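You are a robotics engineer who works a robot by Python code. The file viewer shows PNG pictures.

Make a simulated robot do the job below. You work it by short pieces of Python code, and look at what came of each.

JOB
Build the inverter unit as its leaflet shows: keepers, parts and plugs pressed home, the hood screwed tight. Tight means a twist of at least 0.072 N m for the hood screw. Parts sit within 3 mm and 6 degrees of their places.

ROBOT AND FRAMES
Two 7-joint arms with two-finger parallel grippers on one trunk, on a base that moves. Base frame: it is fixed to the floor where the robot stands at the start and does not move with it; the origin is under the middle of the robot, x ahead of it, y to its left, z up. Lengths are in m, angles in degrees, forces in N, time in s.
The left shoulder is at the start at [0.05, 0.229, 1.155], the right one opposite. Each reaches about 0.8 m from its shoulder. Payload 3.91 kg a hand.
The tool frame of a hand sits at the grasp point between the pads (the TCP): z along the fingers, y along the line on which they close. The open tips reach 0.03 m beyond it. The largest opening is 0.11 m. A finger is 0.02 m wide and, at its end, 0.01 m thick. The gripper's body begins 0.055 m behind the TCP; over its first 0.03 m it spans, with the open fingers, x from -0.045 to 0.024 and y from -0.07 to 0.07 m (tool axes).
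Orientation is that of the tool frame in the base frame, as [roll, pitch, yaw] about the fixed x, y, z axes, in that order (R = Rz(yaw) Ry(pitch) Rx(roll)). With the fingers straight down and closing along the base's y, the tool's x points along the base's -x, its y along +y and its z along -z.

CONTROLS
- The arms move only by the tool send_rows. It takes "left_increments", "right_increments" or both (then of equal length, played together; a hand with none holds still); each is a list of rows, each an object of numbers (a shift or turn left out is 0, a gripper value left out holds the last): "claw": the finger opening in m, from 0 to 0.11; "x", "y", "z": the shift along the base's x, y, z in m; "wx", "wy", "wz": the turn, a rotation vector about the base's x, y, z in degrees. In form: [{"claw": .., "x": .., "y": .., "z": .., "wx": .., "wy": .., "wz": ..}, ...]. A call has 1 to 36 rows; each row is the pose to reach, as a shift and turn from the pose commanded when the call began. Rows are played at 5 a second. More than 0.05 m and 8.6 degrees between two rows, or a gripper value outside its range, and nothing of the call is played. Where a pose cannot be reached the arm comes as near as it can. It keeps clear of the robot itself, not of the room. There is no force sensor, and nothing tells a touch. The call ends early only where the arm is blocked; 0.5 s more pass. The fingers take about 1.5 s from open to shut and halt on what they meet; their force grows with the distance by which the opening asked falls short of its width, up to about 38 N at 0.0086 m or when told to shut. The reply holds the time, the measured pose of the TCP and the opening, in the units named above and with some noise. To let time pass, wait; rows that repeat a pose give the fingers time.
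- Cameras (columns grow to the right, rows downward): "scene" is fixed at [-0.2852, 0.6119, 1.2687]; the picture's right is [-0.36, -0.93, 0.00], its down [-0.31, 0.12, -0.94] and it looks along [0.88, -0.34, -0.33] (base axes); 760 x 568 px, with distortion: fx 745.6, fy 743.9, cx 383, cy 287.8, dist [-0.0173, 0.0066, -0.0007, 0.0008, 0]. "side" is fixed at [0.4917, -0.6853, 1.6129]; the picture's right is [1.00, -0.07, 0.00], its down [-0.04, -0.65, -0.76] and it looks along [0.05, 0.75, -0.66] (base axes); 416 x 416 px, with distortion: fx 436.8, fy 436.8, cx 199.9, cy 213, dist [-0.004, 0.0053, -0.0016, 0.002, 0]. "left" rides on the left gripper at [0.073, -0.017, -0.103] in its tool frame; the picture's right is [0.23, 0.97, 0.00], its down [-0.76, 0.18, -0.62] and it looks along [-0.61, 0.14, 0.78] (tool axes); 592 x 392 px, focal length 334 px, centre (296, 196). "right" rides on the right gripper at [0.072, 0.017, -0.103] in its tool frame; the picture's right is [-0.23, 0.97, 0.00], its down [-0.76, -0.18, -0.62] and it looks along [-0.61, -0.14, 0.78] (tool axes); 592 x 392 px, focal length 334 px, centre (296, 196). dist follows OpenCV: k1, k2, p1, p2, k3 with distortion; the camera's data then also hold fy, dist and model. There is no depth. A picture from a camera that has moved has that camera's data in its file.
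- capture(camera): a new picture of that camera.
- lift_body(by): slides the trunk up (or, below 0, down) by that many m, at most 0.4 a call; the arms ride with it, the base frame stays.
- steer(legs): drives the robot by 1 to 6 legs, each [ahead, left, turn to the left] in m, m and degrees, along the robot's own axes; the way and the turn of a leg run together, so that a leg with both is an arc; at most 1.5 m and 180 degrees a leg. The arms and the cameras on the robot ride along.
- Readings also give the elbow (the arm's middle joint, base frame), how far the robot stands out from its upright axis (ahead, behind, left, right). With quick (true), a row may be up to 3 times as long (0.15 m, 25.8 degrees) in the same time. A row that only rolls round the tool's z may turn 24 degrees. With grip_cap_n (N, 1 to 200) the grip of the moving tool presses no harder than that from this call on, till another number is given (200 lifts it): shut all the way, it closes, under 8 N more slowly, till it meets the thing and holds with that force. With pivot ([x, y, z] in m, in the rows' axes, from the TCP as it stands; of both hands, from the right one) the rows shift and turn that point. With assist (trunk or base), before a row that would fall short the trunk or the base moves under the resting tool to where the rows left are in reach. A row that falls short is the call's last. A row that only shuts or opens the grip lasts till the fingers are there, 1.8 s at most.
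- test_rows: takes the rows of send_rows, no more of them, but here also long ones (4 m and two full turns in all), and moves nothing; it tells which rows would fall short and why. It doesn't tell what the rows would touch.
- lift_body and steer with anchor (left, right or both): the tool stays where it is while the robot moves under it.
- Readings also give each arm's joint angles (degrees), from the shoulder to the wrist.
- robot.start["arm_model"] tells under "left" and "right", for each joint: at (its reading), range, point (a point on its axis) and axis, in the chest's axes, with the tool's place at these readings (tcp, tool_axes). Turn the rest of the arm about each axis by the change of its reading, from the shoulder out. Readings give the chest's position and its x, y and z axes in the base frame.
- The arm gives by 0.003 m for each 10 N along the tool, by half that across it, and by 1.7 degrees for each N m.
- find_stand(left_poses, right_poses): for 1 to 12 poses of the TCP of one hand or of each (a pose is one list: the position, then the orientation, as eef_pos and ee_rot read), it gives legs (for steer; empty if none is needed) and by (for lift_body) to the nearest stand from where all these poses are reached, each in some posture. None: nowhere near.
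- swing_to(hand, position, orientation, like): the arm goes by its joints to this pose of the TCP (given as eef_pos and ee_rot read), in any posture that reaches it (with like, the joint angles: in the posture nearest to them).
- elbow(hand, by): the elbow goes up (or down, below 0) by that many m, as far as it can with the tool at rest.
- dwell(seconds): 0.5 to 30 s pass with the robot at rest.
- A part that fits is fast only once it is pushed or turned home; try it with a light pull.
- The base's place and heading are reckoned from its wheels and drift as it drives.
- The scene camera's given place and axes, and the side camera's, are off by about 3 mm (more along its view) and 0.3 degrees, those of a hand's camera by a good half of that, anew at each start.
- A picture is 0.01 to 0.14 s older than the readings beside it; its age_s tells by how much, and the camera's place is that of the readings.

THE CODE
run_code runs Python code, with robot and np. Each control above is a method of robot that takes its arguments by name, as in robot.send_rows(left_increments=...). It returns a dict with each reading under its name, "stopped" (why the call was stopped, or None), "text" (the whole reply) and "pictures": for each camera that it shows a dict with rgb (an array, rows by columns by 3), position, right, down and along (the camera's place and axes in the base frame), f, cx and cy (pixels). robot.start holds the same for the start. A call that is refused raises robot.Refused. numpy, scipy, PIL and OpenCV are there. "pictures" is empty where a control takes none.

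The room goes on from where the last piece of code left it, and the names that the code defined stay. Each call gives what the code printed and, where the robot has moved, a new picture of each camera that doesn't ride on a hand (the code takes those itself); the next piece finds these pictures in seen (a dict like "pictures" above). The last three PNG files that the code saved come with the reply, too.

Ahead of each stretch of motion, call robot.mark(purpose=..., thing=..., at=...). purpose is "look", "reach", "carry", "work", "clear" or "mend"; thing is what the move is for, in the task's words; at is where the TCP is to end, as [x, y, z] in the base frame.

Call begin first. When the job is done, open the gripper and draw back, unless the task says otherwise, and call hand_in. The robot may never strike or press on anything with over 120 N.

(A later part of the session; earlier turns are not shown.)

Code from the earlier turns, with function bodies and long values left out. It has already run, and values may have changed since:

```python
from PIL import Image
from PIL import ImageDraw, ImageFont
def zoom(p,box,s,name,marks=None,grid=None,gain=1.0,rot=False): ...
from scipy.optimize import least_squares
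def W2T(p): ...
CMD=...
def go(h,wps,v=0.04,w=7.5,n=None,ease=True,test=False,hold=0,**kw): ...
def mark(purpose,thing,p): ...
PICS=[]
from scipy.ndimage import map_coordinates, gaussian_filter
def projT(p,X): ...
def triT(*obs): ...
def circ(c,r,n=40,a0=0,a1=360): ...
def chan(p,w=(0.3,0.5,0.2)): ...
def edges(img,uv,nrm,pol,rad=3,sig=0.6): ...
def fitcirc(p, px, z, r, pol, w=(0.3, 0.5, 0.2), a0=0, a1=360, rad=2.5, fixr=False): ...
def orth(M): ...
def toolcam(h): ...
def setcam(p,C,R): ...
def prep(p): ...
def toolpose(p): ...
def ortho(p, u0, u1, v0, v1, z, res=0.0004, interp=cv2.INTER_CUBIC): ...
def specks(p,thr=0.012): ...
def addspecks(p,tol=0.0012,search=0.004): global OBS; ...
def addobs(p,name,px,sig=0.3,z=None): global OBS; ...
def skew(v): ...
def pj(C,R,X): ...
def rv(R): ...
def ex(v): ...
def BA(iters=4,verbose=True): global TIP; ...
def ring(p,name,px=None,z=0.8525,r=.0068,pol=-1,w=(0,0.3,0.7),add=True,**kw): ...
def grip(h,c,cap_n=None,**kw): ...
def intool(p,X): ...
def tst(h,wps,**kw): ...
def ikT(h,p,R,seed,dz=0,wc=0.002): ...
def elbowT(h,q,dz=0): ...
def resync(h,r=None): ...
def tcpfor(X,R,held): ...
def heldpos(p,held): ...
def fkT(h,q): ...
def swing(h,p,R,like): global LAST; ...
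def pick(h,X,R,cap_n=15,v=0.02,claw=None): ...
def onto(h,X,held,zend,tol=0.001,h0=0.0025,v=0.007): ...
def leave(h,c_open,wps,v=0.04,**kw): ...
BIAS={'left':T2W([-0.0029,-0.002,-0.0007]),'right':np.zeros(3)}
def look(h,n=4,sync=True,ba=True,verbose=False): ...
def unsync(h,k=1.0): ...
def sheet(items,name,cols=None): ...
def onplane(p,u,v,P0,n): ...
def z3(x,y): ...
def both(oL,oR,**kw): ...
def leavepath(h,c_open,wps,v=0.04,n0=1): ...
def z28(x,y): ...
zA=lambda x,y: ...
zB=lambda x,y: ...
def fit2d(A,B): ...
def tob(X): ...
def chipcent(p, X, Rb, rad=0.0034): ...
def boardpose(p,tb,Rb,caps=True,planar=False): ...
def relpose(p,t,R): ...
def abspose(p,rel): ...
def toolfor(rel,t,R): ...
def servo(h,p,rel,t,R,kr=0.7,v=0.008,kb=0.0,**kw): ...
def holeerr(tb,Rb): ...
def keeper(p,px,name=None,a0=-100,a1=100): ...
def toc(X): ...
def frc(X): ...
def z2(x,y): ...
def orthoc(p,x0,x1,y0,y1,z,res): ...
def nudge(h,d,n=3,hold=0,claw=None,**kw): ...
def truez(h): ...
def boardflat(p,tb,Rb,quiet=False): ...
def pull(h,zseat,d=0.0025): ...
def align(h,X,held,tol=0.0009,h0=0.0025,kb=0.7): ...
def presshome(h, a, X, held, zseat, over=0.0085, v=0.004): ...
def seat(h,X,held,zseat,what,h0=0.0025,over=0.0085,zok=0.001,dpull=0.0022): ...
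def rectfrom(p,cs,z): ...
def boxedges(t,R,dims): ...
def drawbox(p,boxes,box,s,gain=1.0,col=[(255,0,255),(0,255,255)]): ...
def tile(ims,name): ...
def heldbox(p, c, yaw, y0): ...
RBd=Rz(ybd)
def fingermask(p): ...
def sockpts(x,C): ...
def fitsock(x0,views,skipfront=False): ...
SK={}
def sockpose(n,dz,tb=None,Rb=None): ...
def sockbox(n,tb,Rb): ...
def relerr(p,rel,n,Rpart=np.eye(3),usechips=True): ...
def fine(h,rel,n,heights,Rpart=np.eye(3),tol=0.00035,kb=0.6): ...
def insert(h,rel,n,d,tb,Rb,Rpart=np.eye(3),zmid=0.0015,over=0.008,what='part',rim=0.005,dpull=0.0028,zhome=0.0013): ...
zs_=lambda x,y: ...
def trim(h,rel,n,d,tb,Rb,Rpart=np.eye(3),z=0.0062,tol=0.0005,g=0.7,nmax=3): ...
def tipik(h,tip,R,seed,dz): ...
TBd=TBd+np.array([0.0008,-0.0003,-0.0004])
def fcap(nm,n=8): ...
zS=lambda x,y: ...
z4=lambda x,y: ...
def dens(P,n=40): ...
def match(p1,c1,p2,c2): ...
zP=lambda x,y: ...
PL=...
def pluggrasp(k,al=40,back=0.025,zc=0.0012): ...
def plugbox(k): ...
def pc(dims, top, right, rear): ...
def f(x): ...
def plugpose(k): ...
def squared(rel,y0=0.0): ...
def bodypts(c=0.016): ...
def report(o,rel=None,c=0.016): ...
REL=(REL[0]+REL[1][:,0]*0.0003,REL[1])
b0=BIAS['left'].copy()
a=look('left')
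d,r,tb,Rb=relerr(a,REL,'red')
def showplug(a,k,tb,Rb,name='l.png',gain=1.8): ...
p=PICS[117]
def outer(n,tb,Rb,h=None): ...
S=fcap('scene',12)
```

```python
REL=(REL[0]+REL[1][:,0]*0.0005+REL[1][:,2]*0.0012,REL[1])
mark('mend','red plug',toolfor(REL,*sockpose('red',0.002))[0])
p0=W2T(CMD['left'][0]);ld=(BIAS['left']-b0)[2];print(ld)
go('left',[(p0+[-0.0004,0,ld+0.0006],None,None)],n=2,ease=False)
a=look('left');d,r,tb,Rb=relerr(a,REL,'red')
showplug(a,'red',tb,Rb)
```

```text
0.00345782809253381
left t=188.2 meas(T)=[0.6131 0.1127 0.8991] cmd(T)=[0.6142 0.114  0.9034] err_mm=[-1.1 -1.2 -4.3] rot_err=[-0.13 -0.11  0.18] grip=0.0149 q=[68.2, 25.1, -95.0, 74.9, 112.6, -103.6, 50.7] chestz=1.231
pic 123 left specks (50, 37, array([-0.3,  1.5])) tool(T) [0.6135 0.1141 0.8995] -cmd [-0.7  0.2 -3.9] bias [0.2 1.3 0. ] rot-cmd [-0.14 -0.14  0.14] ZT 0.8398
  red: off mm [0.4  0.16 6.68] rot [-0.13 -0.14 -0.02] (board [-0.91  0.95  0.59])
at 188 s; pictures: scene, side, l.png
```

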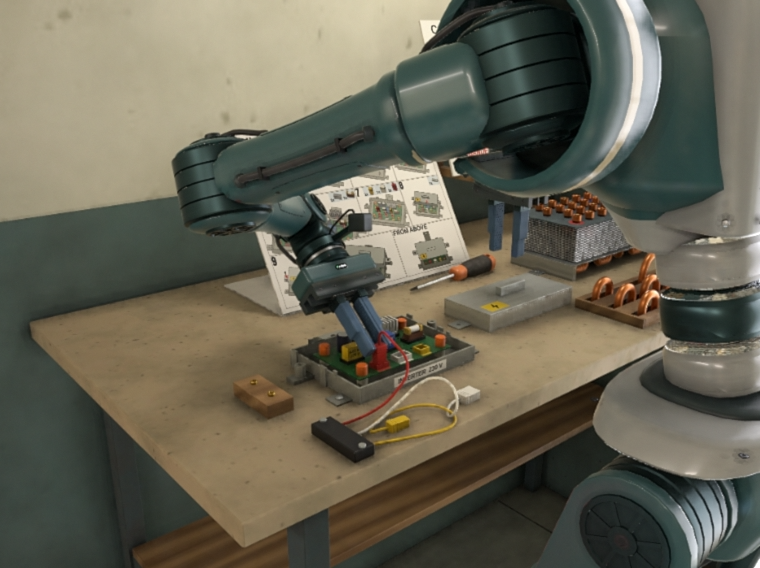

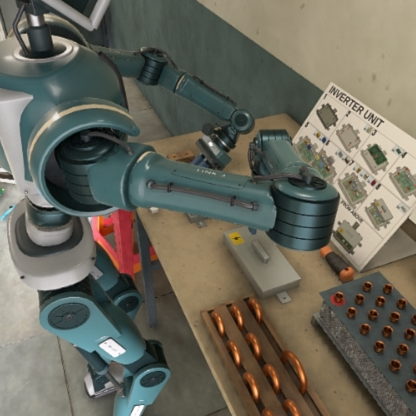

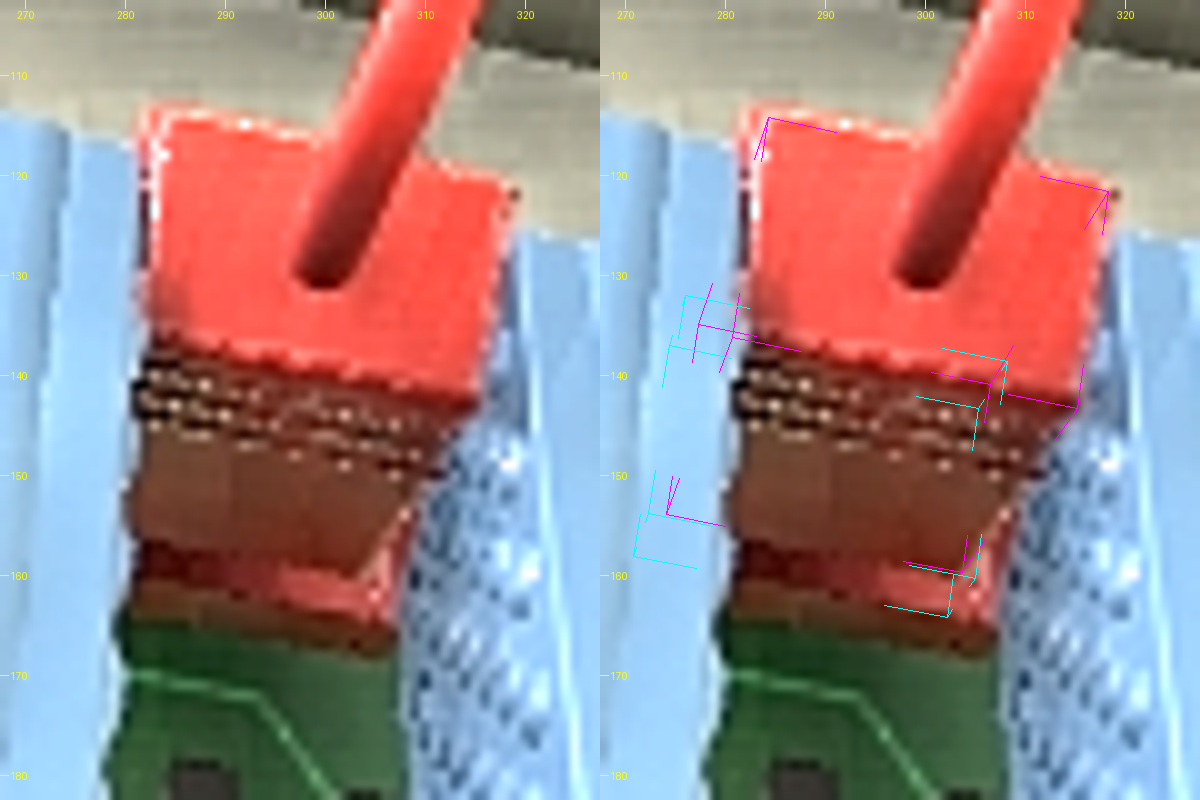

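```python
for p in PICS[78:]:
    tp,R=toolpose(p);print(p['id'],p['h'],'t',p['read']['t'],tp.round(4),'d',((tp-W2T(p['cmd'][0]))*1000).round(1),'w',p['read'][p['h']+'_grip_width'])
```

```text
78 right t 129.9 [ 0.6004 -0.2189  0.9648] d [ 0.4  1.1 -0.2] w 0.0229
79 left t 129.9 [0.6241 0.0798 0.9152] d [-0.4  1.9  0.5] w 0.0157
80 left t 130.8 [0.6249 0.0782 0.9066] d [0.2 0.8 1. ] w 0.0157
81 left t 131.4 [0.6246 0.0769 0.9035] d [-0.2 -0.6 -0.9] w 0.0157
82 left t 131.7 [0.6254 0.0775 0.9035] d [ 0.5 -0.  -0.1] w 0.0157
83 left t 132.6 [0.6252 0.0775 0.8992] d [0.2 0.1 0.2] w 0.0157
84 left t 133.5 [0.625  0.0774 0.8979] d [-0.2 -0.1  8.2] w 0.0157
85 left t 134.4 [0.6254 0.0777 0.8987] d [ 0.5  0.3 -9.5] w 0.0157
86 left t 138.3 [0.7164 0.349  0.9186] d [ 0.7  1.4 -3.4] w 0.0356
87 right t 138.3 [0.6216 0.1285 0.9123] d [ 0.3  0.2 -1.2] w 0.0229
88 right t 139.2 [0.6228 0.1281 0.9035] d [ 0.9  0.2 -0. ] w 0.0229
89 right t 139.7 [0.6213 0.1285 0.9025] d [-0.6  0.4  0.3] w 0.0229
90 right t 140.4 [0.6226 0.127  0.9027] d [ 0.8 -0.9  0.6] w 0.0229
91 right t 140.8 [0.621  0.127  0.9017] d [-1.2 -0.6 -0.7] w 0.0229
92 right t 141.3 [0.6226 0.1283 0.9018] d [1.  0.7 0.1] w 0.0229
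93 right t 141.6 [0.6223 0.128  0.9018] d [ 0.1  0.  -0.2] w 0.0229
94 right t 142.6 [0.6221 0.128  0.8979] d [0.1 0.1 0.2] w 0.0229
95 right t 143.6 [0.6215 0.1284 0.8967] d [-0.6  0.5  8.1] w 0.0229
96 right t 144.6 [0.6219 0.1284 0.8972] d [  0.4  -0.1 -11.2] w 0.0229
97 right t 149.2 [ 0.6507 -0.1978  0.9662] d [0.7 2.2 1.2] w 0.0339
98 left t 149.2 [0.7153 0.3463 0.8806] d [-0.1 -0.3  0.1] w 0.0188
99 left t 152.6 [0.6597 0.0524 0.9077] d [ 0.2  1.  -2.1] w 0.0188
100 left t 153.1 [0.6597 0.0512 0.9055] d [-0.4 -0.5  0.9] w 0.0188
101 left t 153.7 [0.6606 0.052  0.9042] d [ 0.5  0.7 -0.3] w 0.0188
102 left t 154.1 [0.6601 0.0515 0.9043] d [-0.3 -0.1  0.1] w 0.0188
103 left t 154.9 [0.6607 0.0509 0.9013] d [ 0.5 -0.5  1.4] w 0.0188
104 left t 155.9 [0.6603 0.051  0.899 ] d [-0.4  0.1  7.2] w 0.0188
105 left t 156.8 [0.6602 0.0511 0.8998] d [-0.1  0.2 -9.1] w 0.0188
106 left t 161.8 [0.5117 0.3029 0.9254] d [2.5 0.1 0.4] w 0.0298
107 left t 162.5 [0.5118 0.3032 0.9141] d [ 5.   0.7 38.9] w 0.0298
108 left t 165.3 [0.5118 0.3033 0.9136] d [ 1.2 -0.4  0.4] w 0.0298
109 left t 167.2 [0.5064 0.3009 0.8771] d [-0.7 -1.4  1.6] w 0.011
110 left t 171.8 [0.6243 0.021  0.9054] d [-0.6 -0.6 -0.5] w 0.011
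111 left t 172.5 [0.6248 0.0218 0.9021] d [-0.1  0.4  1.1] w 0.011
112 left t 173.3 [0.6254 0.0224 0.8966] d [0.3 0.8 0.2] w 0.011
113 left t 174.3 [0.6249 0.0221 0.8955] d [-0.5 -0.3  8.6] w 0.011
114 left t 175.3 [0.6251 0.0227 0.8965] d [  0.2   0.5 -11.2] w 0.011
115 left t 175.3 [0.6252 0.0222 0.897 ] d [ 0.2 -0.5  0.5] w 0.011
116 left t 179.3 [0.5102 0.0424 0.8912] d [ 2.6 -0.5 -0.4] w 0.0236
117 left t 179.3 [0.5102 0.0424 0.8912] d [ 2.5 -0.4 -0.4] w 0.0236
118 left t 180.2 [0.5056 0.0427 0.8711] d [-2.2  0.2  0.9] w 0.0236
119 left t 180.9 [0.508  0.0429 0.8707] d [0.7 0.6 0.9] w 0.0149
120 left t 185.6 [0.616  0.1139 0.9159] d [1.4 1.  1.5] w 0.0149
121 left t 186.4 [0.6145 0.1139 0.9026] d [-0.6  0.1 -1. ] w 0.0149
122 left t 187.3 [0.6146 0.1139 0.8993] d [0.2 0.1 3.4] w 0.0149
123 left t 188.2 [0.6135 0.1141 0.8995] d [-0.7  0.2 -3.9] w 0.0149
at 188 s; pictures: none, as the robot has not moved
```

```python
nudge('left',[-0.0007,-0.0001,0.0015],n=1)
a=look('left');d,r,tb,Rb=relerr(a,REL,'red')
showplug(a,'red',tb,Rb,gain=2.2)
```

```text
left t=189.3 meas(T)=[0.6133 0.1131 0.9018] cmd(T)=[0.6128 0.114  0.901 ] err_mm=[ 0.6 -0.9  0.8] rot_err=[-0.07 -0.11  0.11] grip=0.0149 q=[68.4, 25.3, -94.8, 75.3, 112.8, -103.8, 51.1] chestz=1.2311
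pic 124 left specks (46, 36, array([-0.2, -0. ])) tool(T) [0.6132 0.1138 0.9024] -cmd [ 0.5 -0.2  1.3] bias [0.7 1.2 1.4] rot-cmd [-0.07 -0.11  0.12] ZT 0.8397
  red: off mm [0.32 0.16 9.82] rot [-0.07 -0.11 -0.06] (board [-1.08  0.74  0.3 ])
at 189 s; pictures: scene, side, l.png
```

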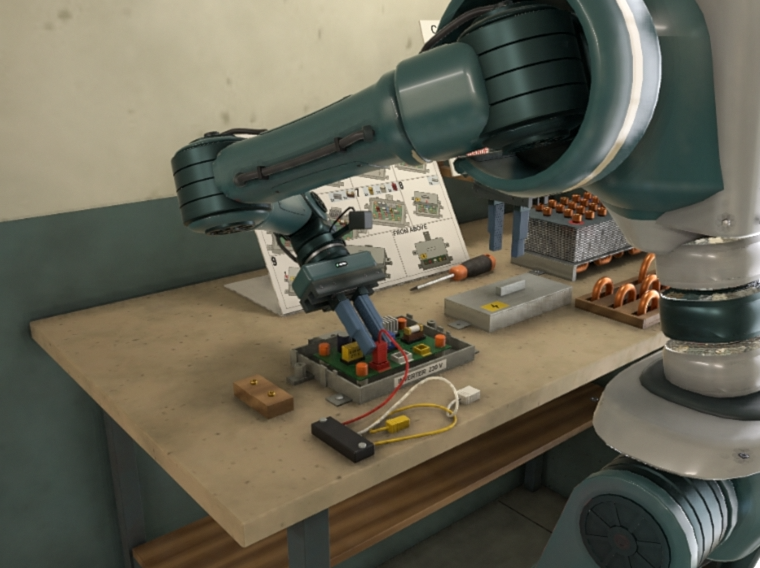

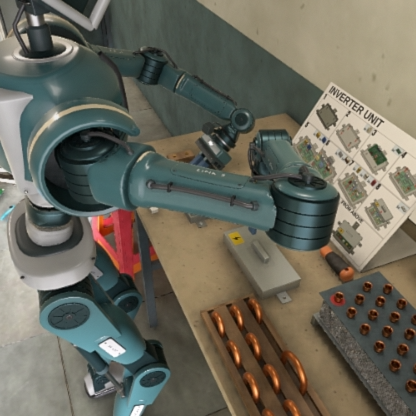

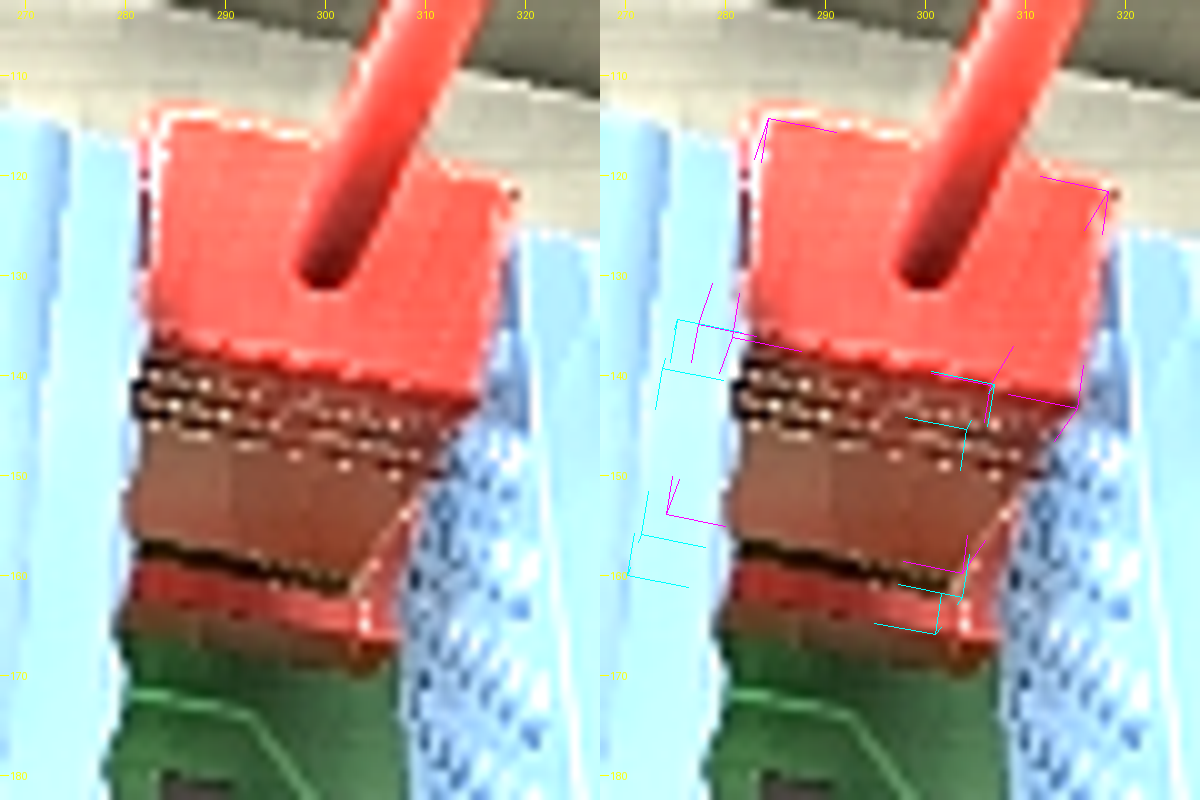

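```python
REL=(REL[0]+REL[1][:,0]*0.0004,REL[1])
d,r,tb,Rb=relerr(a,REL,'red')
nudge('left',Rb@np.array([-d[0],-d[1]*0.5,-0.0015]),n=1)
a=look('left');d,r,tb,Rb=relerr(a,REL,'red')
showplug(a,'red',tb,Rb,gain=2.2)
```

```text
red: off mm [0.72 0.16 9.82] rot [-0.07 -0.11 -0.06] (board [-1.08  0.74  0.3 ])
left t=189.7 meas(T)=[0.6132 0.113  0.9015] cmd(T)=[0.6125 0.1138 0.9009] err_mm=[ 0.7 -0.7  0.6] rot_err=[-0.07 -0.21  0.01] grip=0.0149 q=[68.4, 25.3, -94.8, 75.3, 112.7, -103.8, 51.1] chestz=1.2311
pic 125 left specks (46, 38, array([-0.3,  0.1])) tool(T) [0.6132 0.1139 0.9021] -cmd [0.6 0.1 1.3] bias [1.4 1.3 2.7] rot-cmd [-0.06 -0.18  0.13] ZT 0.8397
  red: off mm [0.73 0.14 9.45] rot [-0.06 -0.18 -0.07] (board [-1.1   0.81  0.42])
at 190 s; pictures: scene, side, l.png
```

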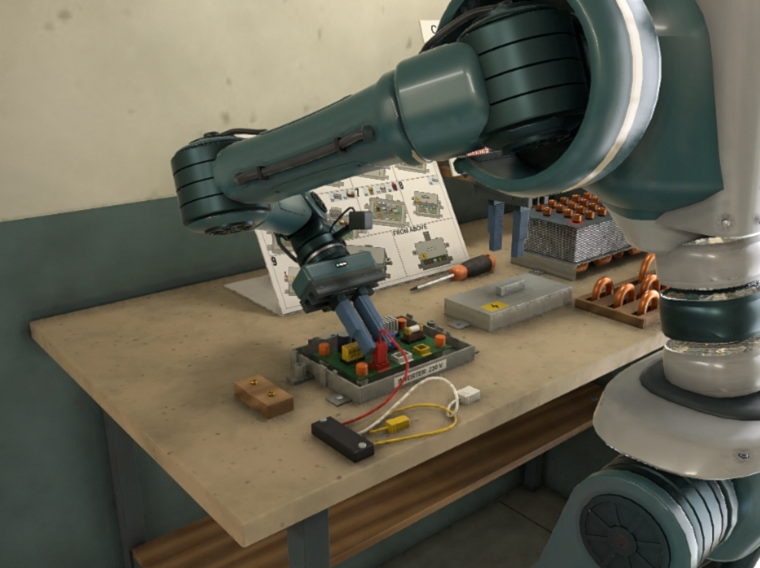

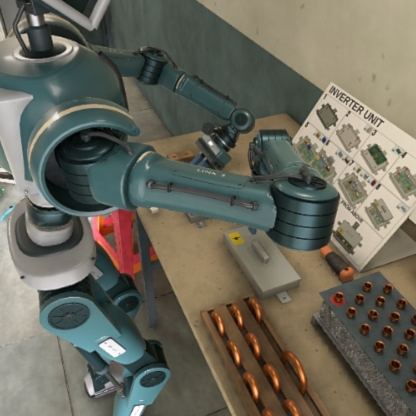

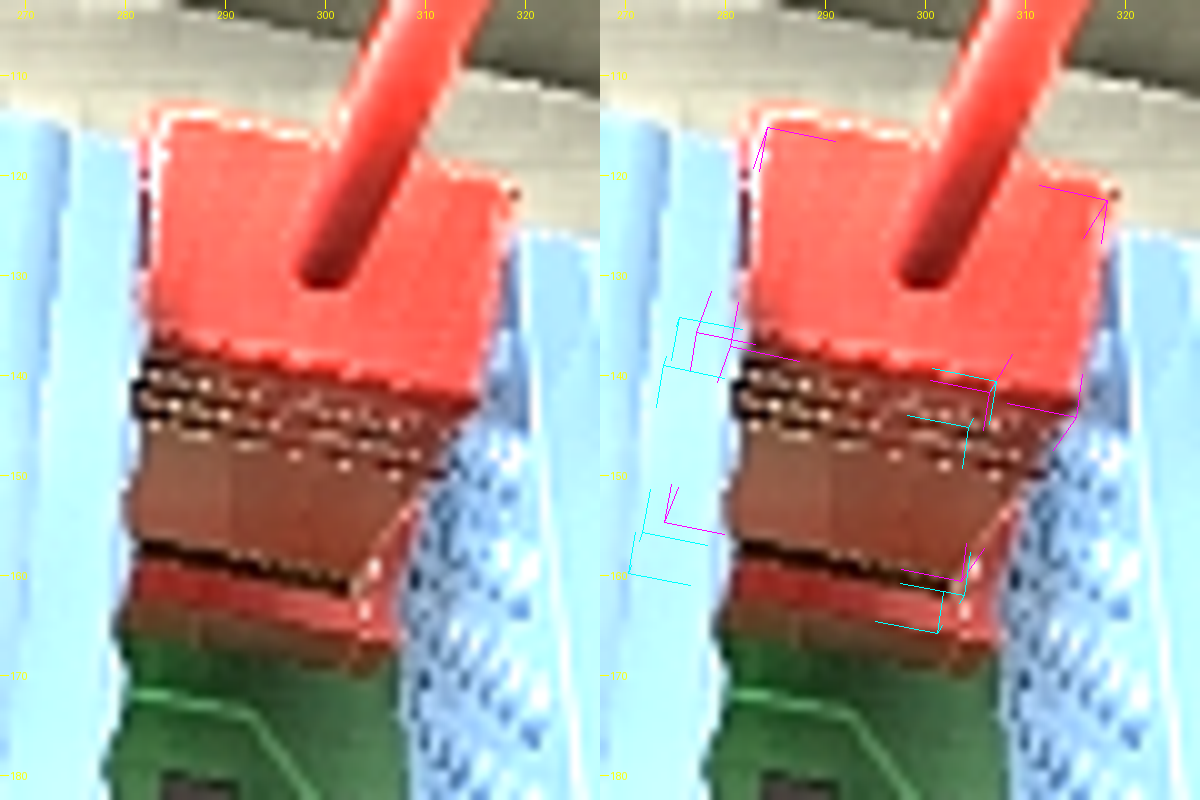

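```python
mark('carry','red plug',toolfor(REL,*sockpose('red',0.0,tb,Rb))[0])
unsync('left');p0=W2T(CMD['left'][0]);print(p0)
go('left',[(p0+[-0.0006,0,-0.001],None,None),(p0+[-0.0005,0,-0.005],None,None)],n=3,ease=False)
a=look('left');d,r,tb,Rb=relerr(a,REL,'red')
showplug(a,'red',tb,Rb,gain=2.2)
```

```text
[0.6118 0.1126 0.8995]
left t=190.6 meas(T)=[0.613  0.1127 0.897 ] cmd(T)=[0.6113 0.1126 0.8945] err_mm=[1.7 0.1 2.5] rot_err=[ 0.06 -0.01  0.05] grip=0.0149 q=[68.0, 24.8, -94.9, 74.4, 112.4, -103.9, 50.6] chestz=1.2312
pic 126 left specks (49, 35, array([-0.2,  1.2])) tool(T) [0.6132 0.1136 0.8983] -cmd [1.9 1.  3.8] bias [1.9 1.  3.8] rot-cmd [ 0.12  0.01 -0.  ] ZT 0.8397
  red: off mm [0.88 0.1  6.01] rot [ 0.12  0.01 -0.21] (board [-1.34  0.78  0.09])
at 191 s; pictures: scene, side, l.png
```

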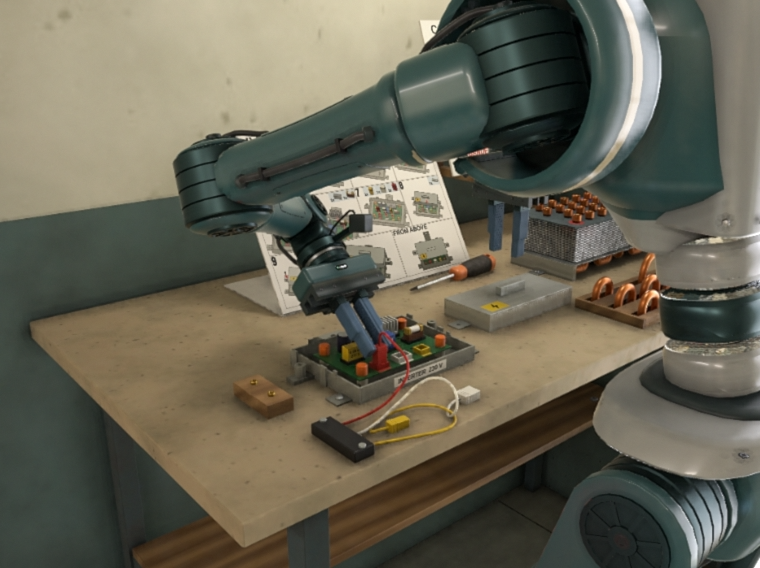

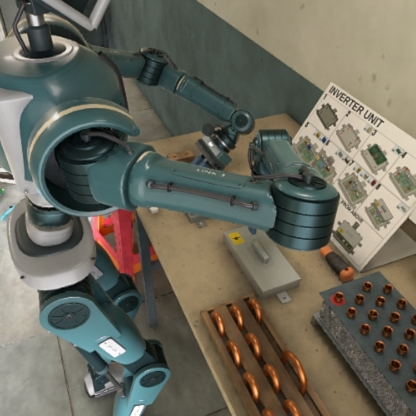

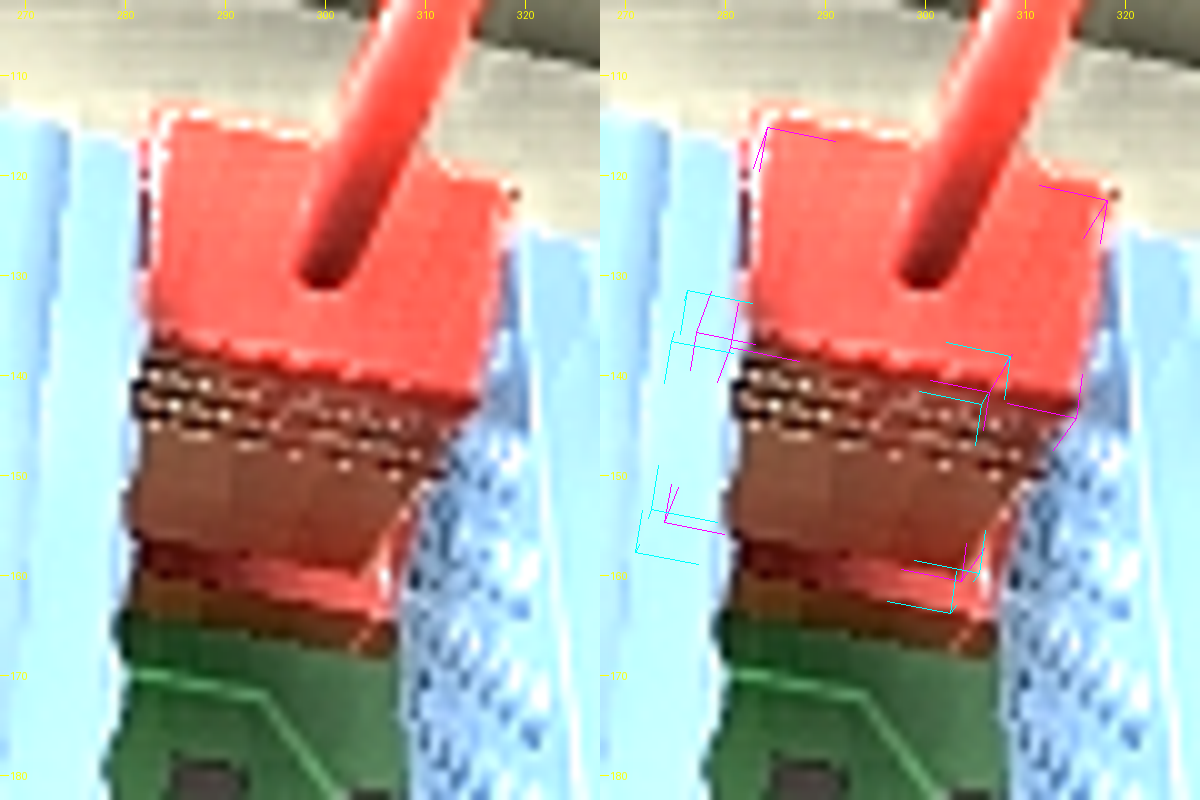

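```python
def prof(p,x0,x1,y0=150,y1=174,sl=0.19):
    ys=np.arange(y0,y1,0.125);xs=np.arange(x0,x1+0.01,0.5)
    out=[]
    for c in range(3):
        out.append(map_coordinates(p['rgb'][...,c].astype(float),[ys[:,None]+sl*(xs[None]-290),np.repeat(xs[None],len(ys),0)],order=1).mean(1))
    return ys,np.array(out).T
im=Image.new('RGB',(1200,900),'white');dr=ImageDraw.Draw(im)
for k,i in enumerate((120,121,122,123,124,126)):
    for j,(x0,x1) in enumerate(((282,292),(294,301))):
        ys,P_=prof(PICS[i],x0,x1)
        for c,col in enumerate(('red','green','blue')):
            dr.line([(j*600+(y-150)*24,150*(k+1)-v*0.9) for y,v in zip(ys,P_[:,c])],fill=col)
        for y in range(150,174): dr.line([(j*600+(y-150)*24,150*k),(j*600+(y-150)*24,150*k+(150 if y%5==0 else 8))],fill='grey')
        dr.text((j*600+5,150*k+10),str(i),fill='black')
im.save('l.png')
```

```text
at 191 s; pictures: l.png
```

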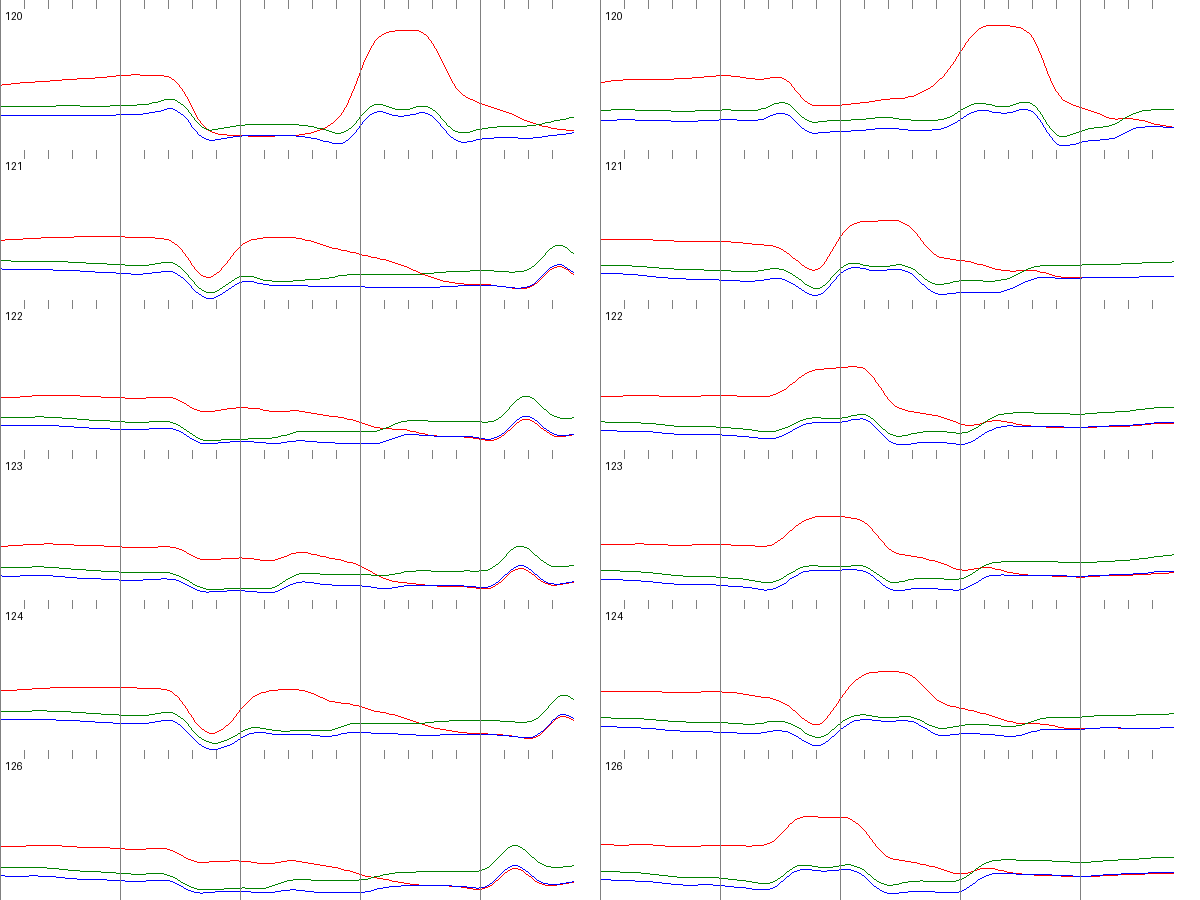

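```python
REL=(REL[0]-REL[1][:,0]*0.0009-REL[1][:,2]*0.0012,REL[1])
mark('work','press the red plug home',toolfor(REL,*sockpose('red',0.0,tb,Rb))[0])
nudge('left',[-0.0002,0,-0.0055],n=3)
a=look('left');d,r,tb,Rb=relerr(a,REL,'red')
showplug(a,'red',tb,Rb,gain=2.2)
```

```text
left t=191.4 meas(T)=[0.6132 0.1141 0.8942] cmd(T)=[0.613  0.1136 0.8928] err_mm=[0.3 0.4 1.4] rot_err=[ 0.    0.19 -0.07] grip=0.0149 q=[67.5, 24.4, -95.0, 73.5, 112.2, -103.8, 49.9] chestz=1.2311
pic 127 left specks (39, 31, array([ 0.4, -1.1])) tool(T) [0.6134 0.1135 0.8941] -cmd [ 0.4 -0.2  1.3] bias [2.3 0.9 5.1] rot-cmd [-0.05  0.18 -0.08] ZT 0.8397
  red: off mm [-0.01  0.13  0.57] rot [-0.05  0.18 -0.25] (board [-1.28  0.5   0.22])
at 191 s; pictures: scene, side, l.png
```

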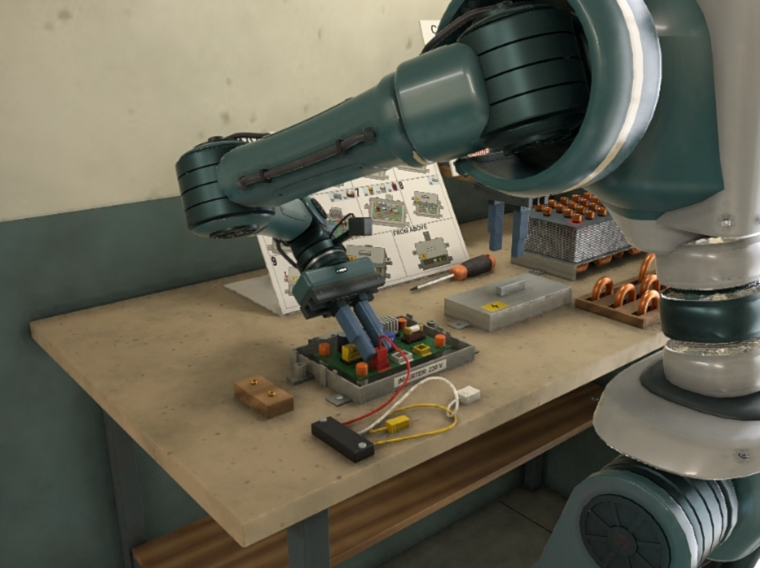

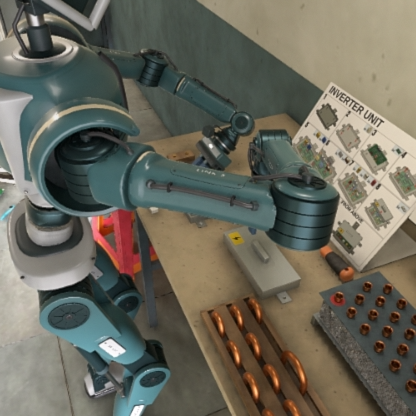

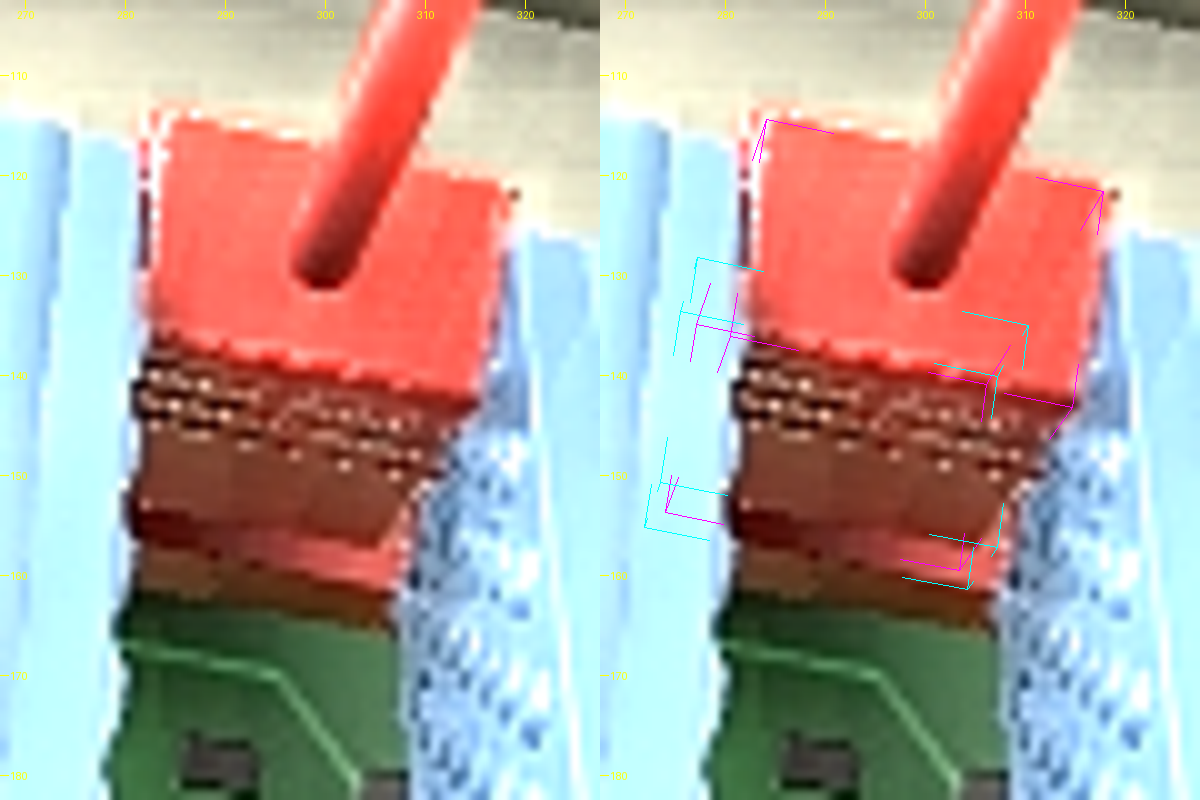

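```python
nudge('left',[-0.0004,0,-0.0038],n=2)
a=look('left');d,r,tb,Rb=relerr(a,REL,'red');zs=toolpose(a)[0][2];us=toolpose(a)[0][0]
def pullto(h,pseat,d=0.003,b=np.array([0.0007,0.001,0.0003])):
    unsync(h);go(h,[(np.array(pseat)-b+[0,0,d],None,None)],n=3,ease=False)
    a=look(h);print('rose mm',round((toolpose(a)[0][2]-pseat[2])*1000,2),'of',d*1000);return a
ps=toolpose(a)[0]
a=pullto('left',ps,0.0035);d2,r,tb,Rb=relerr(a,REL,'red')
showplug(a,'red',tb,Rb,gain=2.0)
```

```text
left t=191.9 meas(T)=[0.6132 0.1141 0.894 ] cmd(T)=[0.613  0.1135 0.8903] err_mm=[0.3 0.6 3.7] rot_err=[-0.06  0.29 -0.09] grip=0.0149 q=[67.4, 24.4, -95.0, 73.4, 112.1, -103.8, 49.8] chestz=1.2312
pic 128 left specks (38, 31, array([ 0.5, -1. ])) tool(T) [0.6134 0.1135 0.8939] -cmd [ 0.5 -0.   3.6] bias [2.7 0.9 8.8] rot-cmd [-0.11  0.26 -0.09] ZT 0.8397
  red: off mm [-0.08  0.11  0.22] rot [-0.11  0.26 -0.28] (board [-1.19  0.49  0.43])
left t=192.8 meas(T)=[0.612  0.1144 0.8964] cmd(T)=[0.6127 0.1125 0.8971] err_mm=[-0.8  1.9 -0.7] rot_err=[-0.13 -0.51  0.28] grip=0.0149 q=[67.7, 25.2, -94.7, 75.0, 111.9, -103.3, 50.8] chestz=1.2308
pic 129 left specks (43, 33, array([ 1.4, -1.1])) tool(T) [0.613  0.1142 0.8963] -cmd [ 0.2  1.8 -0.8] bias [ 0.2  1.8 -0.8] rot-cmd [-0.15 -0.55  0.23] ZT 0.8398
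rose mm 2.4 of 3.5
  red: off mm [-0.62  0.08 -1.55] rot [-0.15 -0.55  0.42] (board [-0.83  0.86  4.25])
at 193 s; pictures: scene, side, l.png
```

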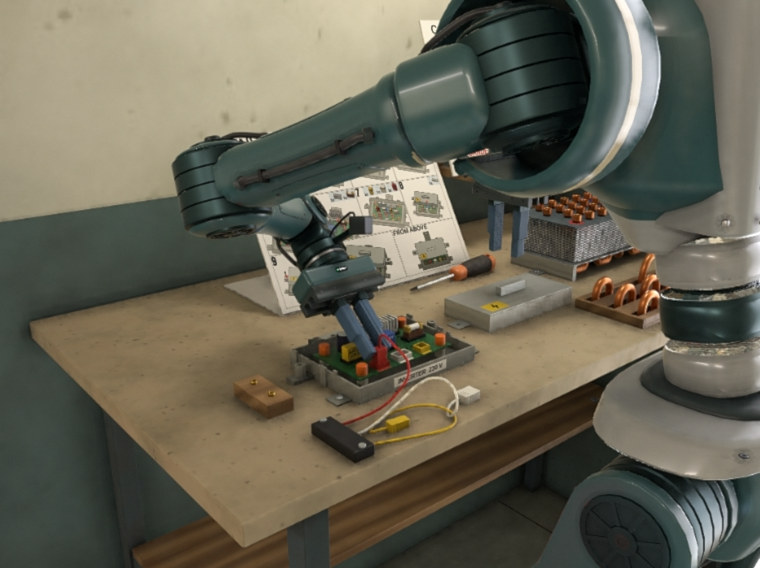

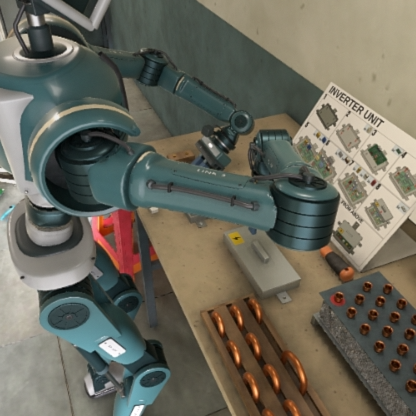

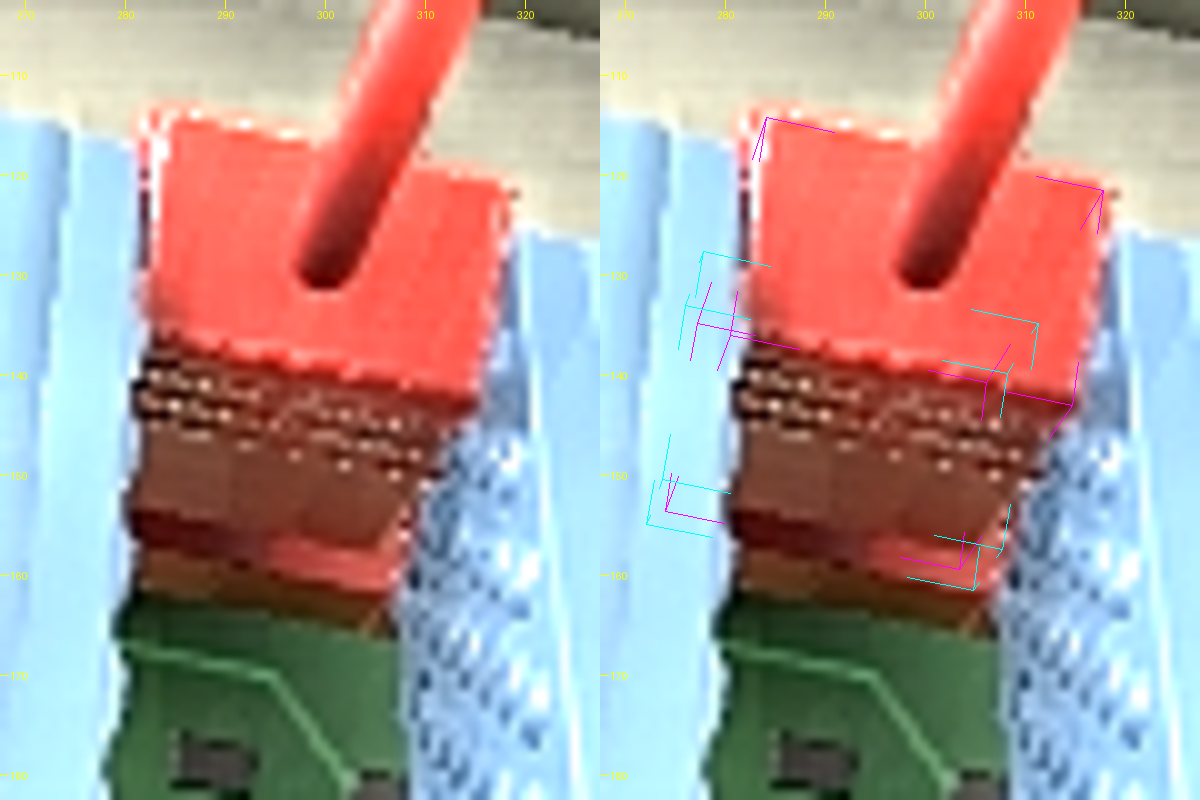

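```python
S2=fcap('scene',12)
sheet([(S,(300,300,480,400),6.5,dict(gain=1.3)),(S2,(300,300,480,400),6.5,dict(gain=1.3))],'s.png',cols=1)
sheet([(PICS[128],(0,20,420,240),2.8),(PICS[129],(0,20,420,240),2.8)],'l.png',cols=1)
for i in(128,129): print(toolpose(PICS[i])[0])
```

```text
[0.6134 0.1135 0.894 ]
[0.613  0.1142 0.8963]
at 193 s; pictures: s.png, l.png
```

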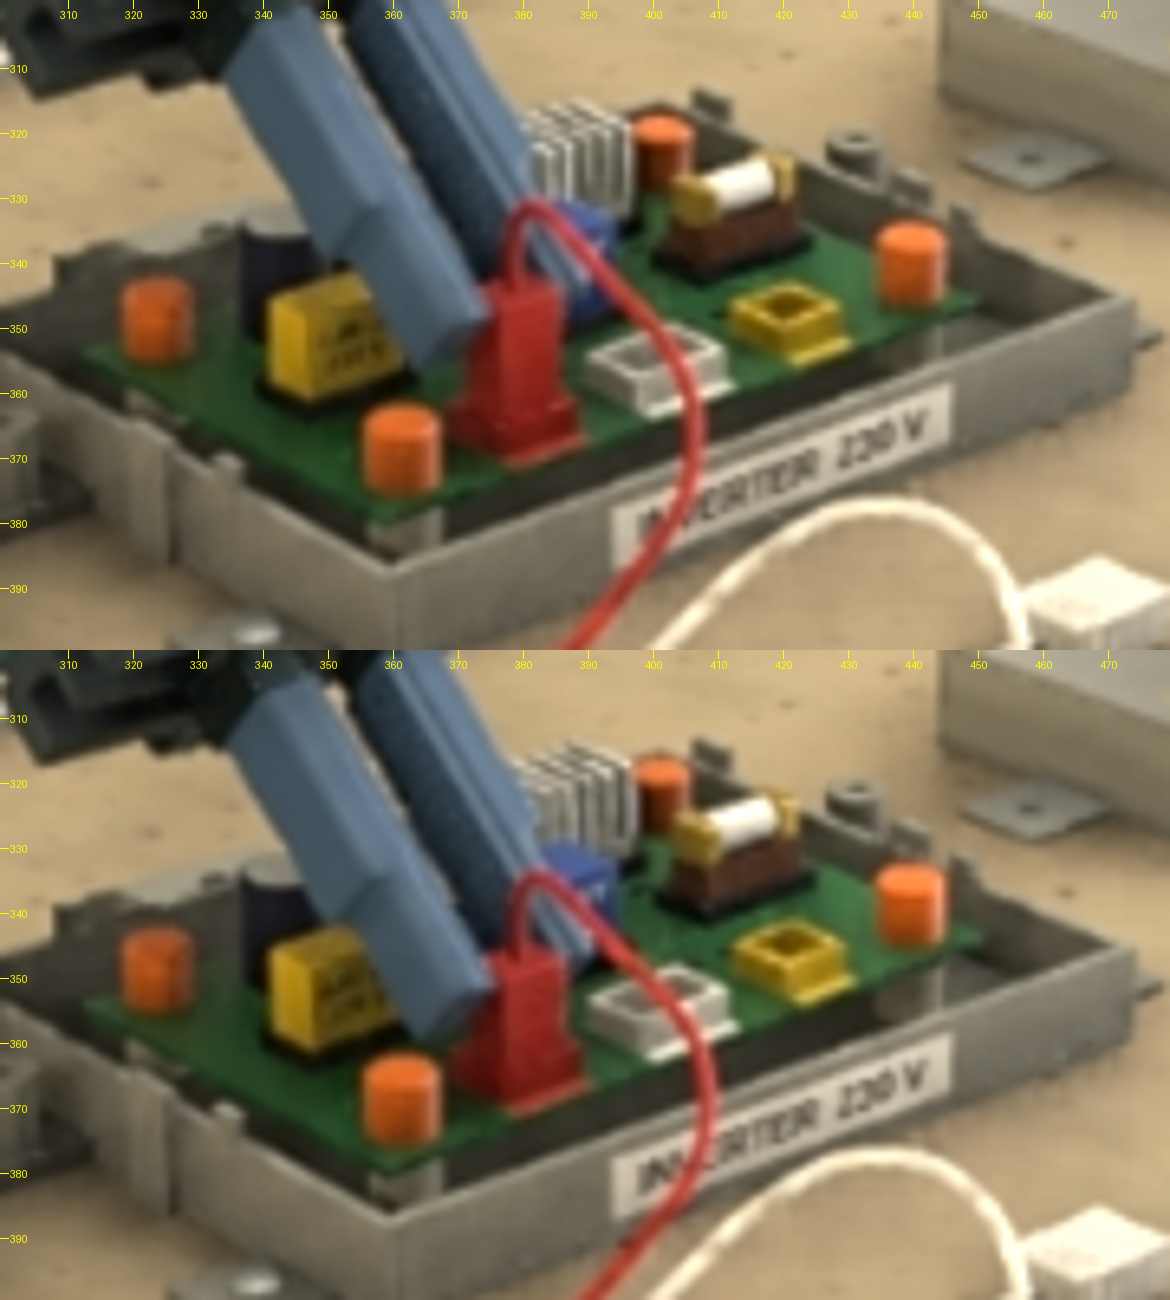

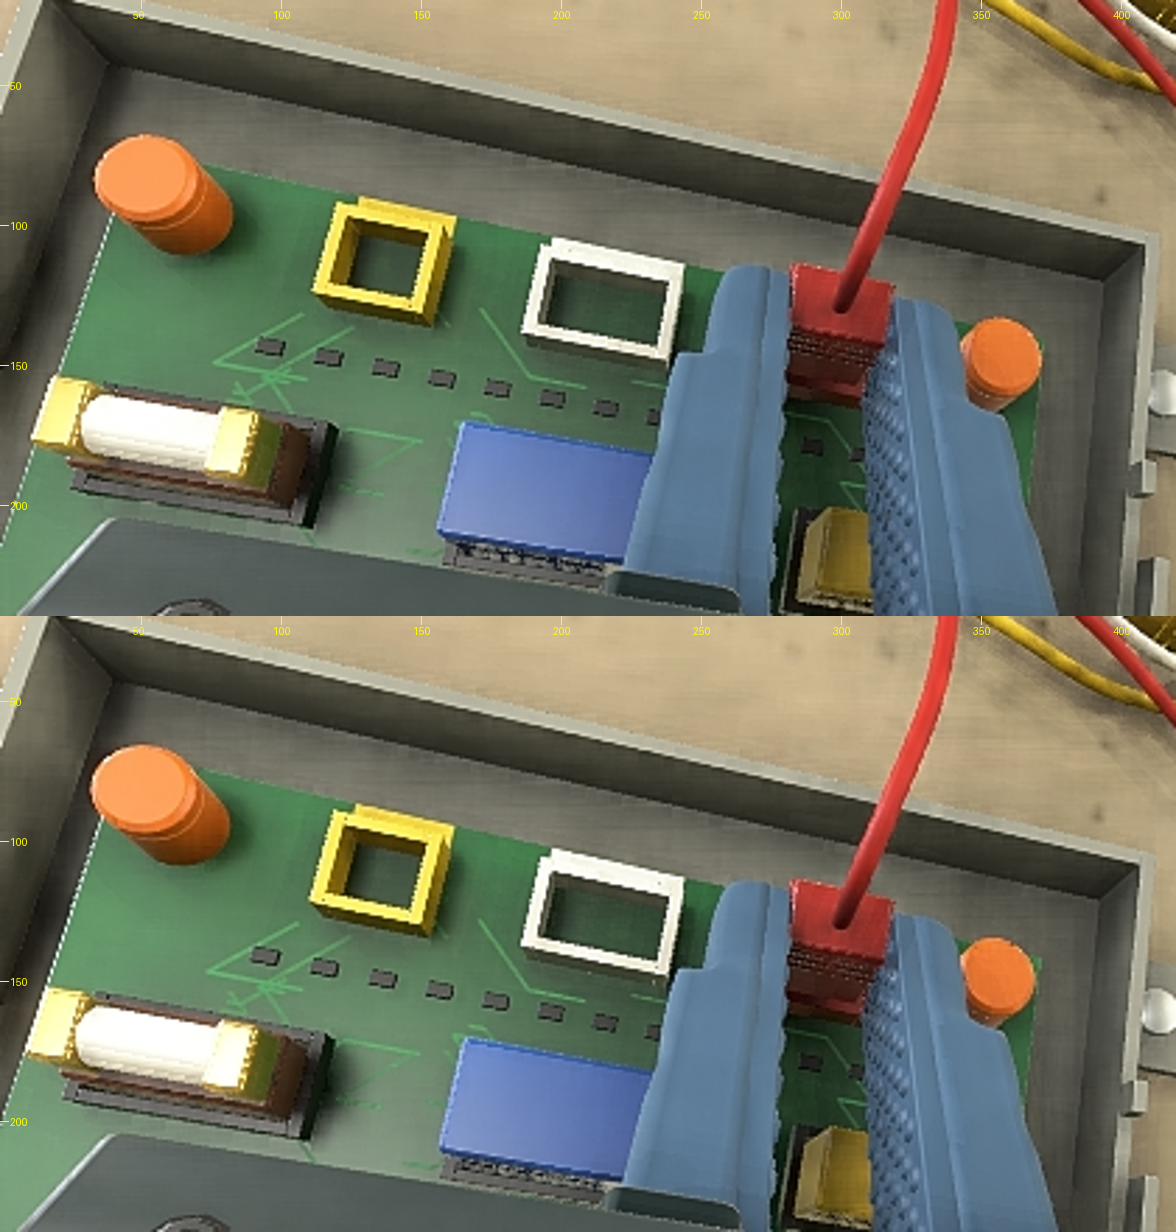

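```python
def shift(pa,pb,box,w=(1,-0.5,-0.5)):
    A=(pa['rgb'].astype(float)*w).sum(2);B=(pb['rgb'].astype(float)*w).sum(2)
    x0,y0,x1,y1=box;Y,X=np.mgrid[y0:y1,x0:x1].astype(float);A0=A[y0:y1,x0:x1]
    s=least_squares(lambda d:(map_coordinates(B,[Y+d[1],X+d[0]],order=3)*d[2]+d[3]-A0).ravel(),[0,0,1,0],diff_step=1e-3,x_scale=[1,1,0.1,10],jac='3-point')
    return s.x[:2].round(2)
for nm,bx in dict(BL=(316,339,332,350),FL=(353,359,369,370),BR=(396,314,409,324),FR=(431,331,448,342),yel=(410,341,432,356)).items():
    print(nm,shift(S,S2,bx))
print('white',shift(S,S2,(388,352,402,364),(0.3,0.3,0.3)),'fuse',shift(S,S2,(404,322,424,336),(0.3,0.3,0.3)),'boss',shift(S,S2,(424,316,440,328),(0.3,0.3,0.3)))
print(projT(S,[[0.585,0.008,0.87],[0.585,0.008,0.871]]))
for i in (120,121,122,123,124,125,126,127,128,129):
    p=PICS[i];o_=[]
    for Xb in([-0.040,-0.068],[-0.040,0.068]):
        X=TBd+RBd@np.r_[Xb,0.014];
        o_.append(projT(p,X)[0].round(1))
    print(i,o_)
    try: boardpose(p,TBd,RBd,caps=False)
    except Exception as e: print(e)
```

```text
BL [-0.02  0.05]
FL [-0.06  0.02]
BR [-0.07 -1.19]
FR [ 0.09 -1.18]
yel [ 0.55 -1.73]
white [ 0.23 -1.02] fuse [ 0.24 -1.82] boss [-0.01 -0.01]
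[[440.0374 337.1442]
 [440.0577 336.4678]]
120 [array([ 76.5, 101.2]), array([342.4, 155.5])]
board n 8 rms px 0.09 t [0.6261 0.0766 0.8582] rot [ 0.56 -1.33 -0.44]
121 [array([62.2, 90.7]), array([350.3, 150.5])]
board n 8 rms px 0.11 t [0.6259 0.0765 0.8568] rot [ 0.48  2.13 -0.45]
122 [array([58.5, 87.8]), array([352.4, 148.4])]
board n 8 rms px 0.11 t [0.626  0.0765 0.8565] rot [ 0.34  2.79 -0.41]
123 [array([57.9, 89.2]), array([352.1, 150.3])]
board n 8 rms px 0.11 t [0.6251 0.0765 0.8595] rot [ 0.27 -5.07 -0.45]
124 [array([61.3, 93. ]), array([350.4, 152.7])]
board n 8 rms px 0.1 t [0.6249 0.0764 0.8594] rot [ 0.54 -4.58 -0.48]
125 [array([60.9, 92.8]), array([350.5, 152.7])]
board n 8 rms px 0.1 t [0.6249 0.0765 0.8574] rot [ 0.55  1.23 -0.43]
126 [array([56.1, 88.9]), array([353.1, 150.5])]
board n 8 rms px 0.11 t [0.6247 0.0764 0.8574] rot [ 0.48 -0.1  -0.43]
127 [array([51.9, 84.8]), array([356.6, 147.5])]
board n 8 rms px 0.12 t [0.6247 0.0761 0.8571] rot [ 0.27  0.54 -0.43]
128 [array([52. , 84.6]), array([356.8, 147.3])]
board n 8 rms px 0.13 t [0.6248 0.0761 0.8575] rot [ 0.23 -0.19 -0.4 ]
129 [array([53.5, 85.6]), array([354.2, 148.7])]
board n 8 rms px 0.14 t [0.6248 0.0766 0.859 ] rot [-1.62  2.86 -0.37]
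at 193 s; pictures: none, as the robot has not moved
```

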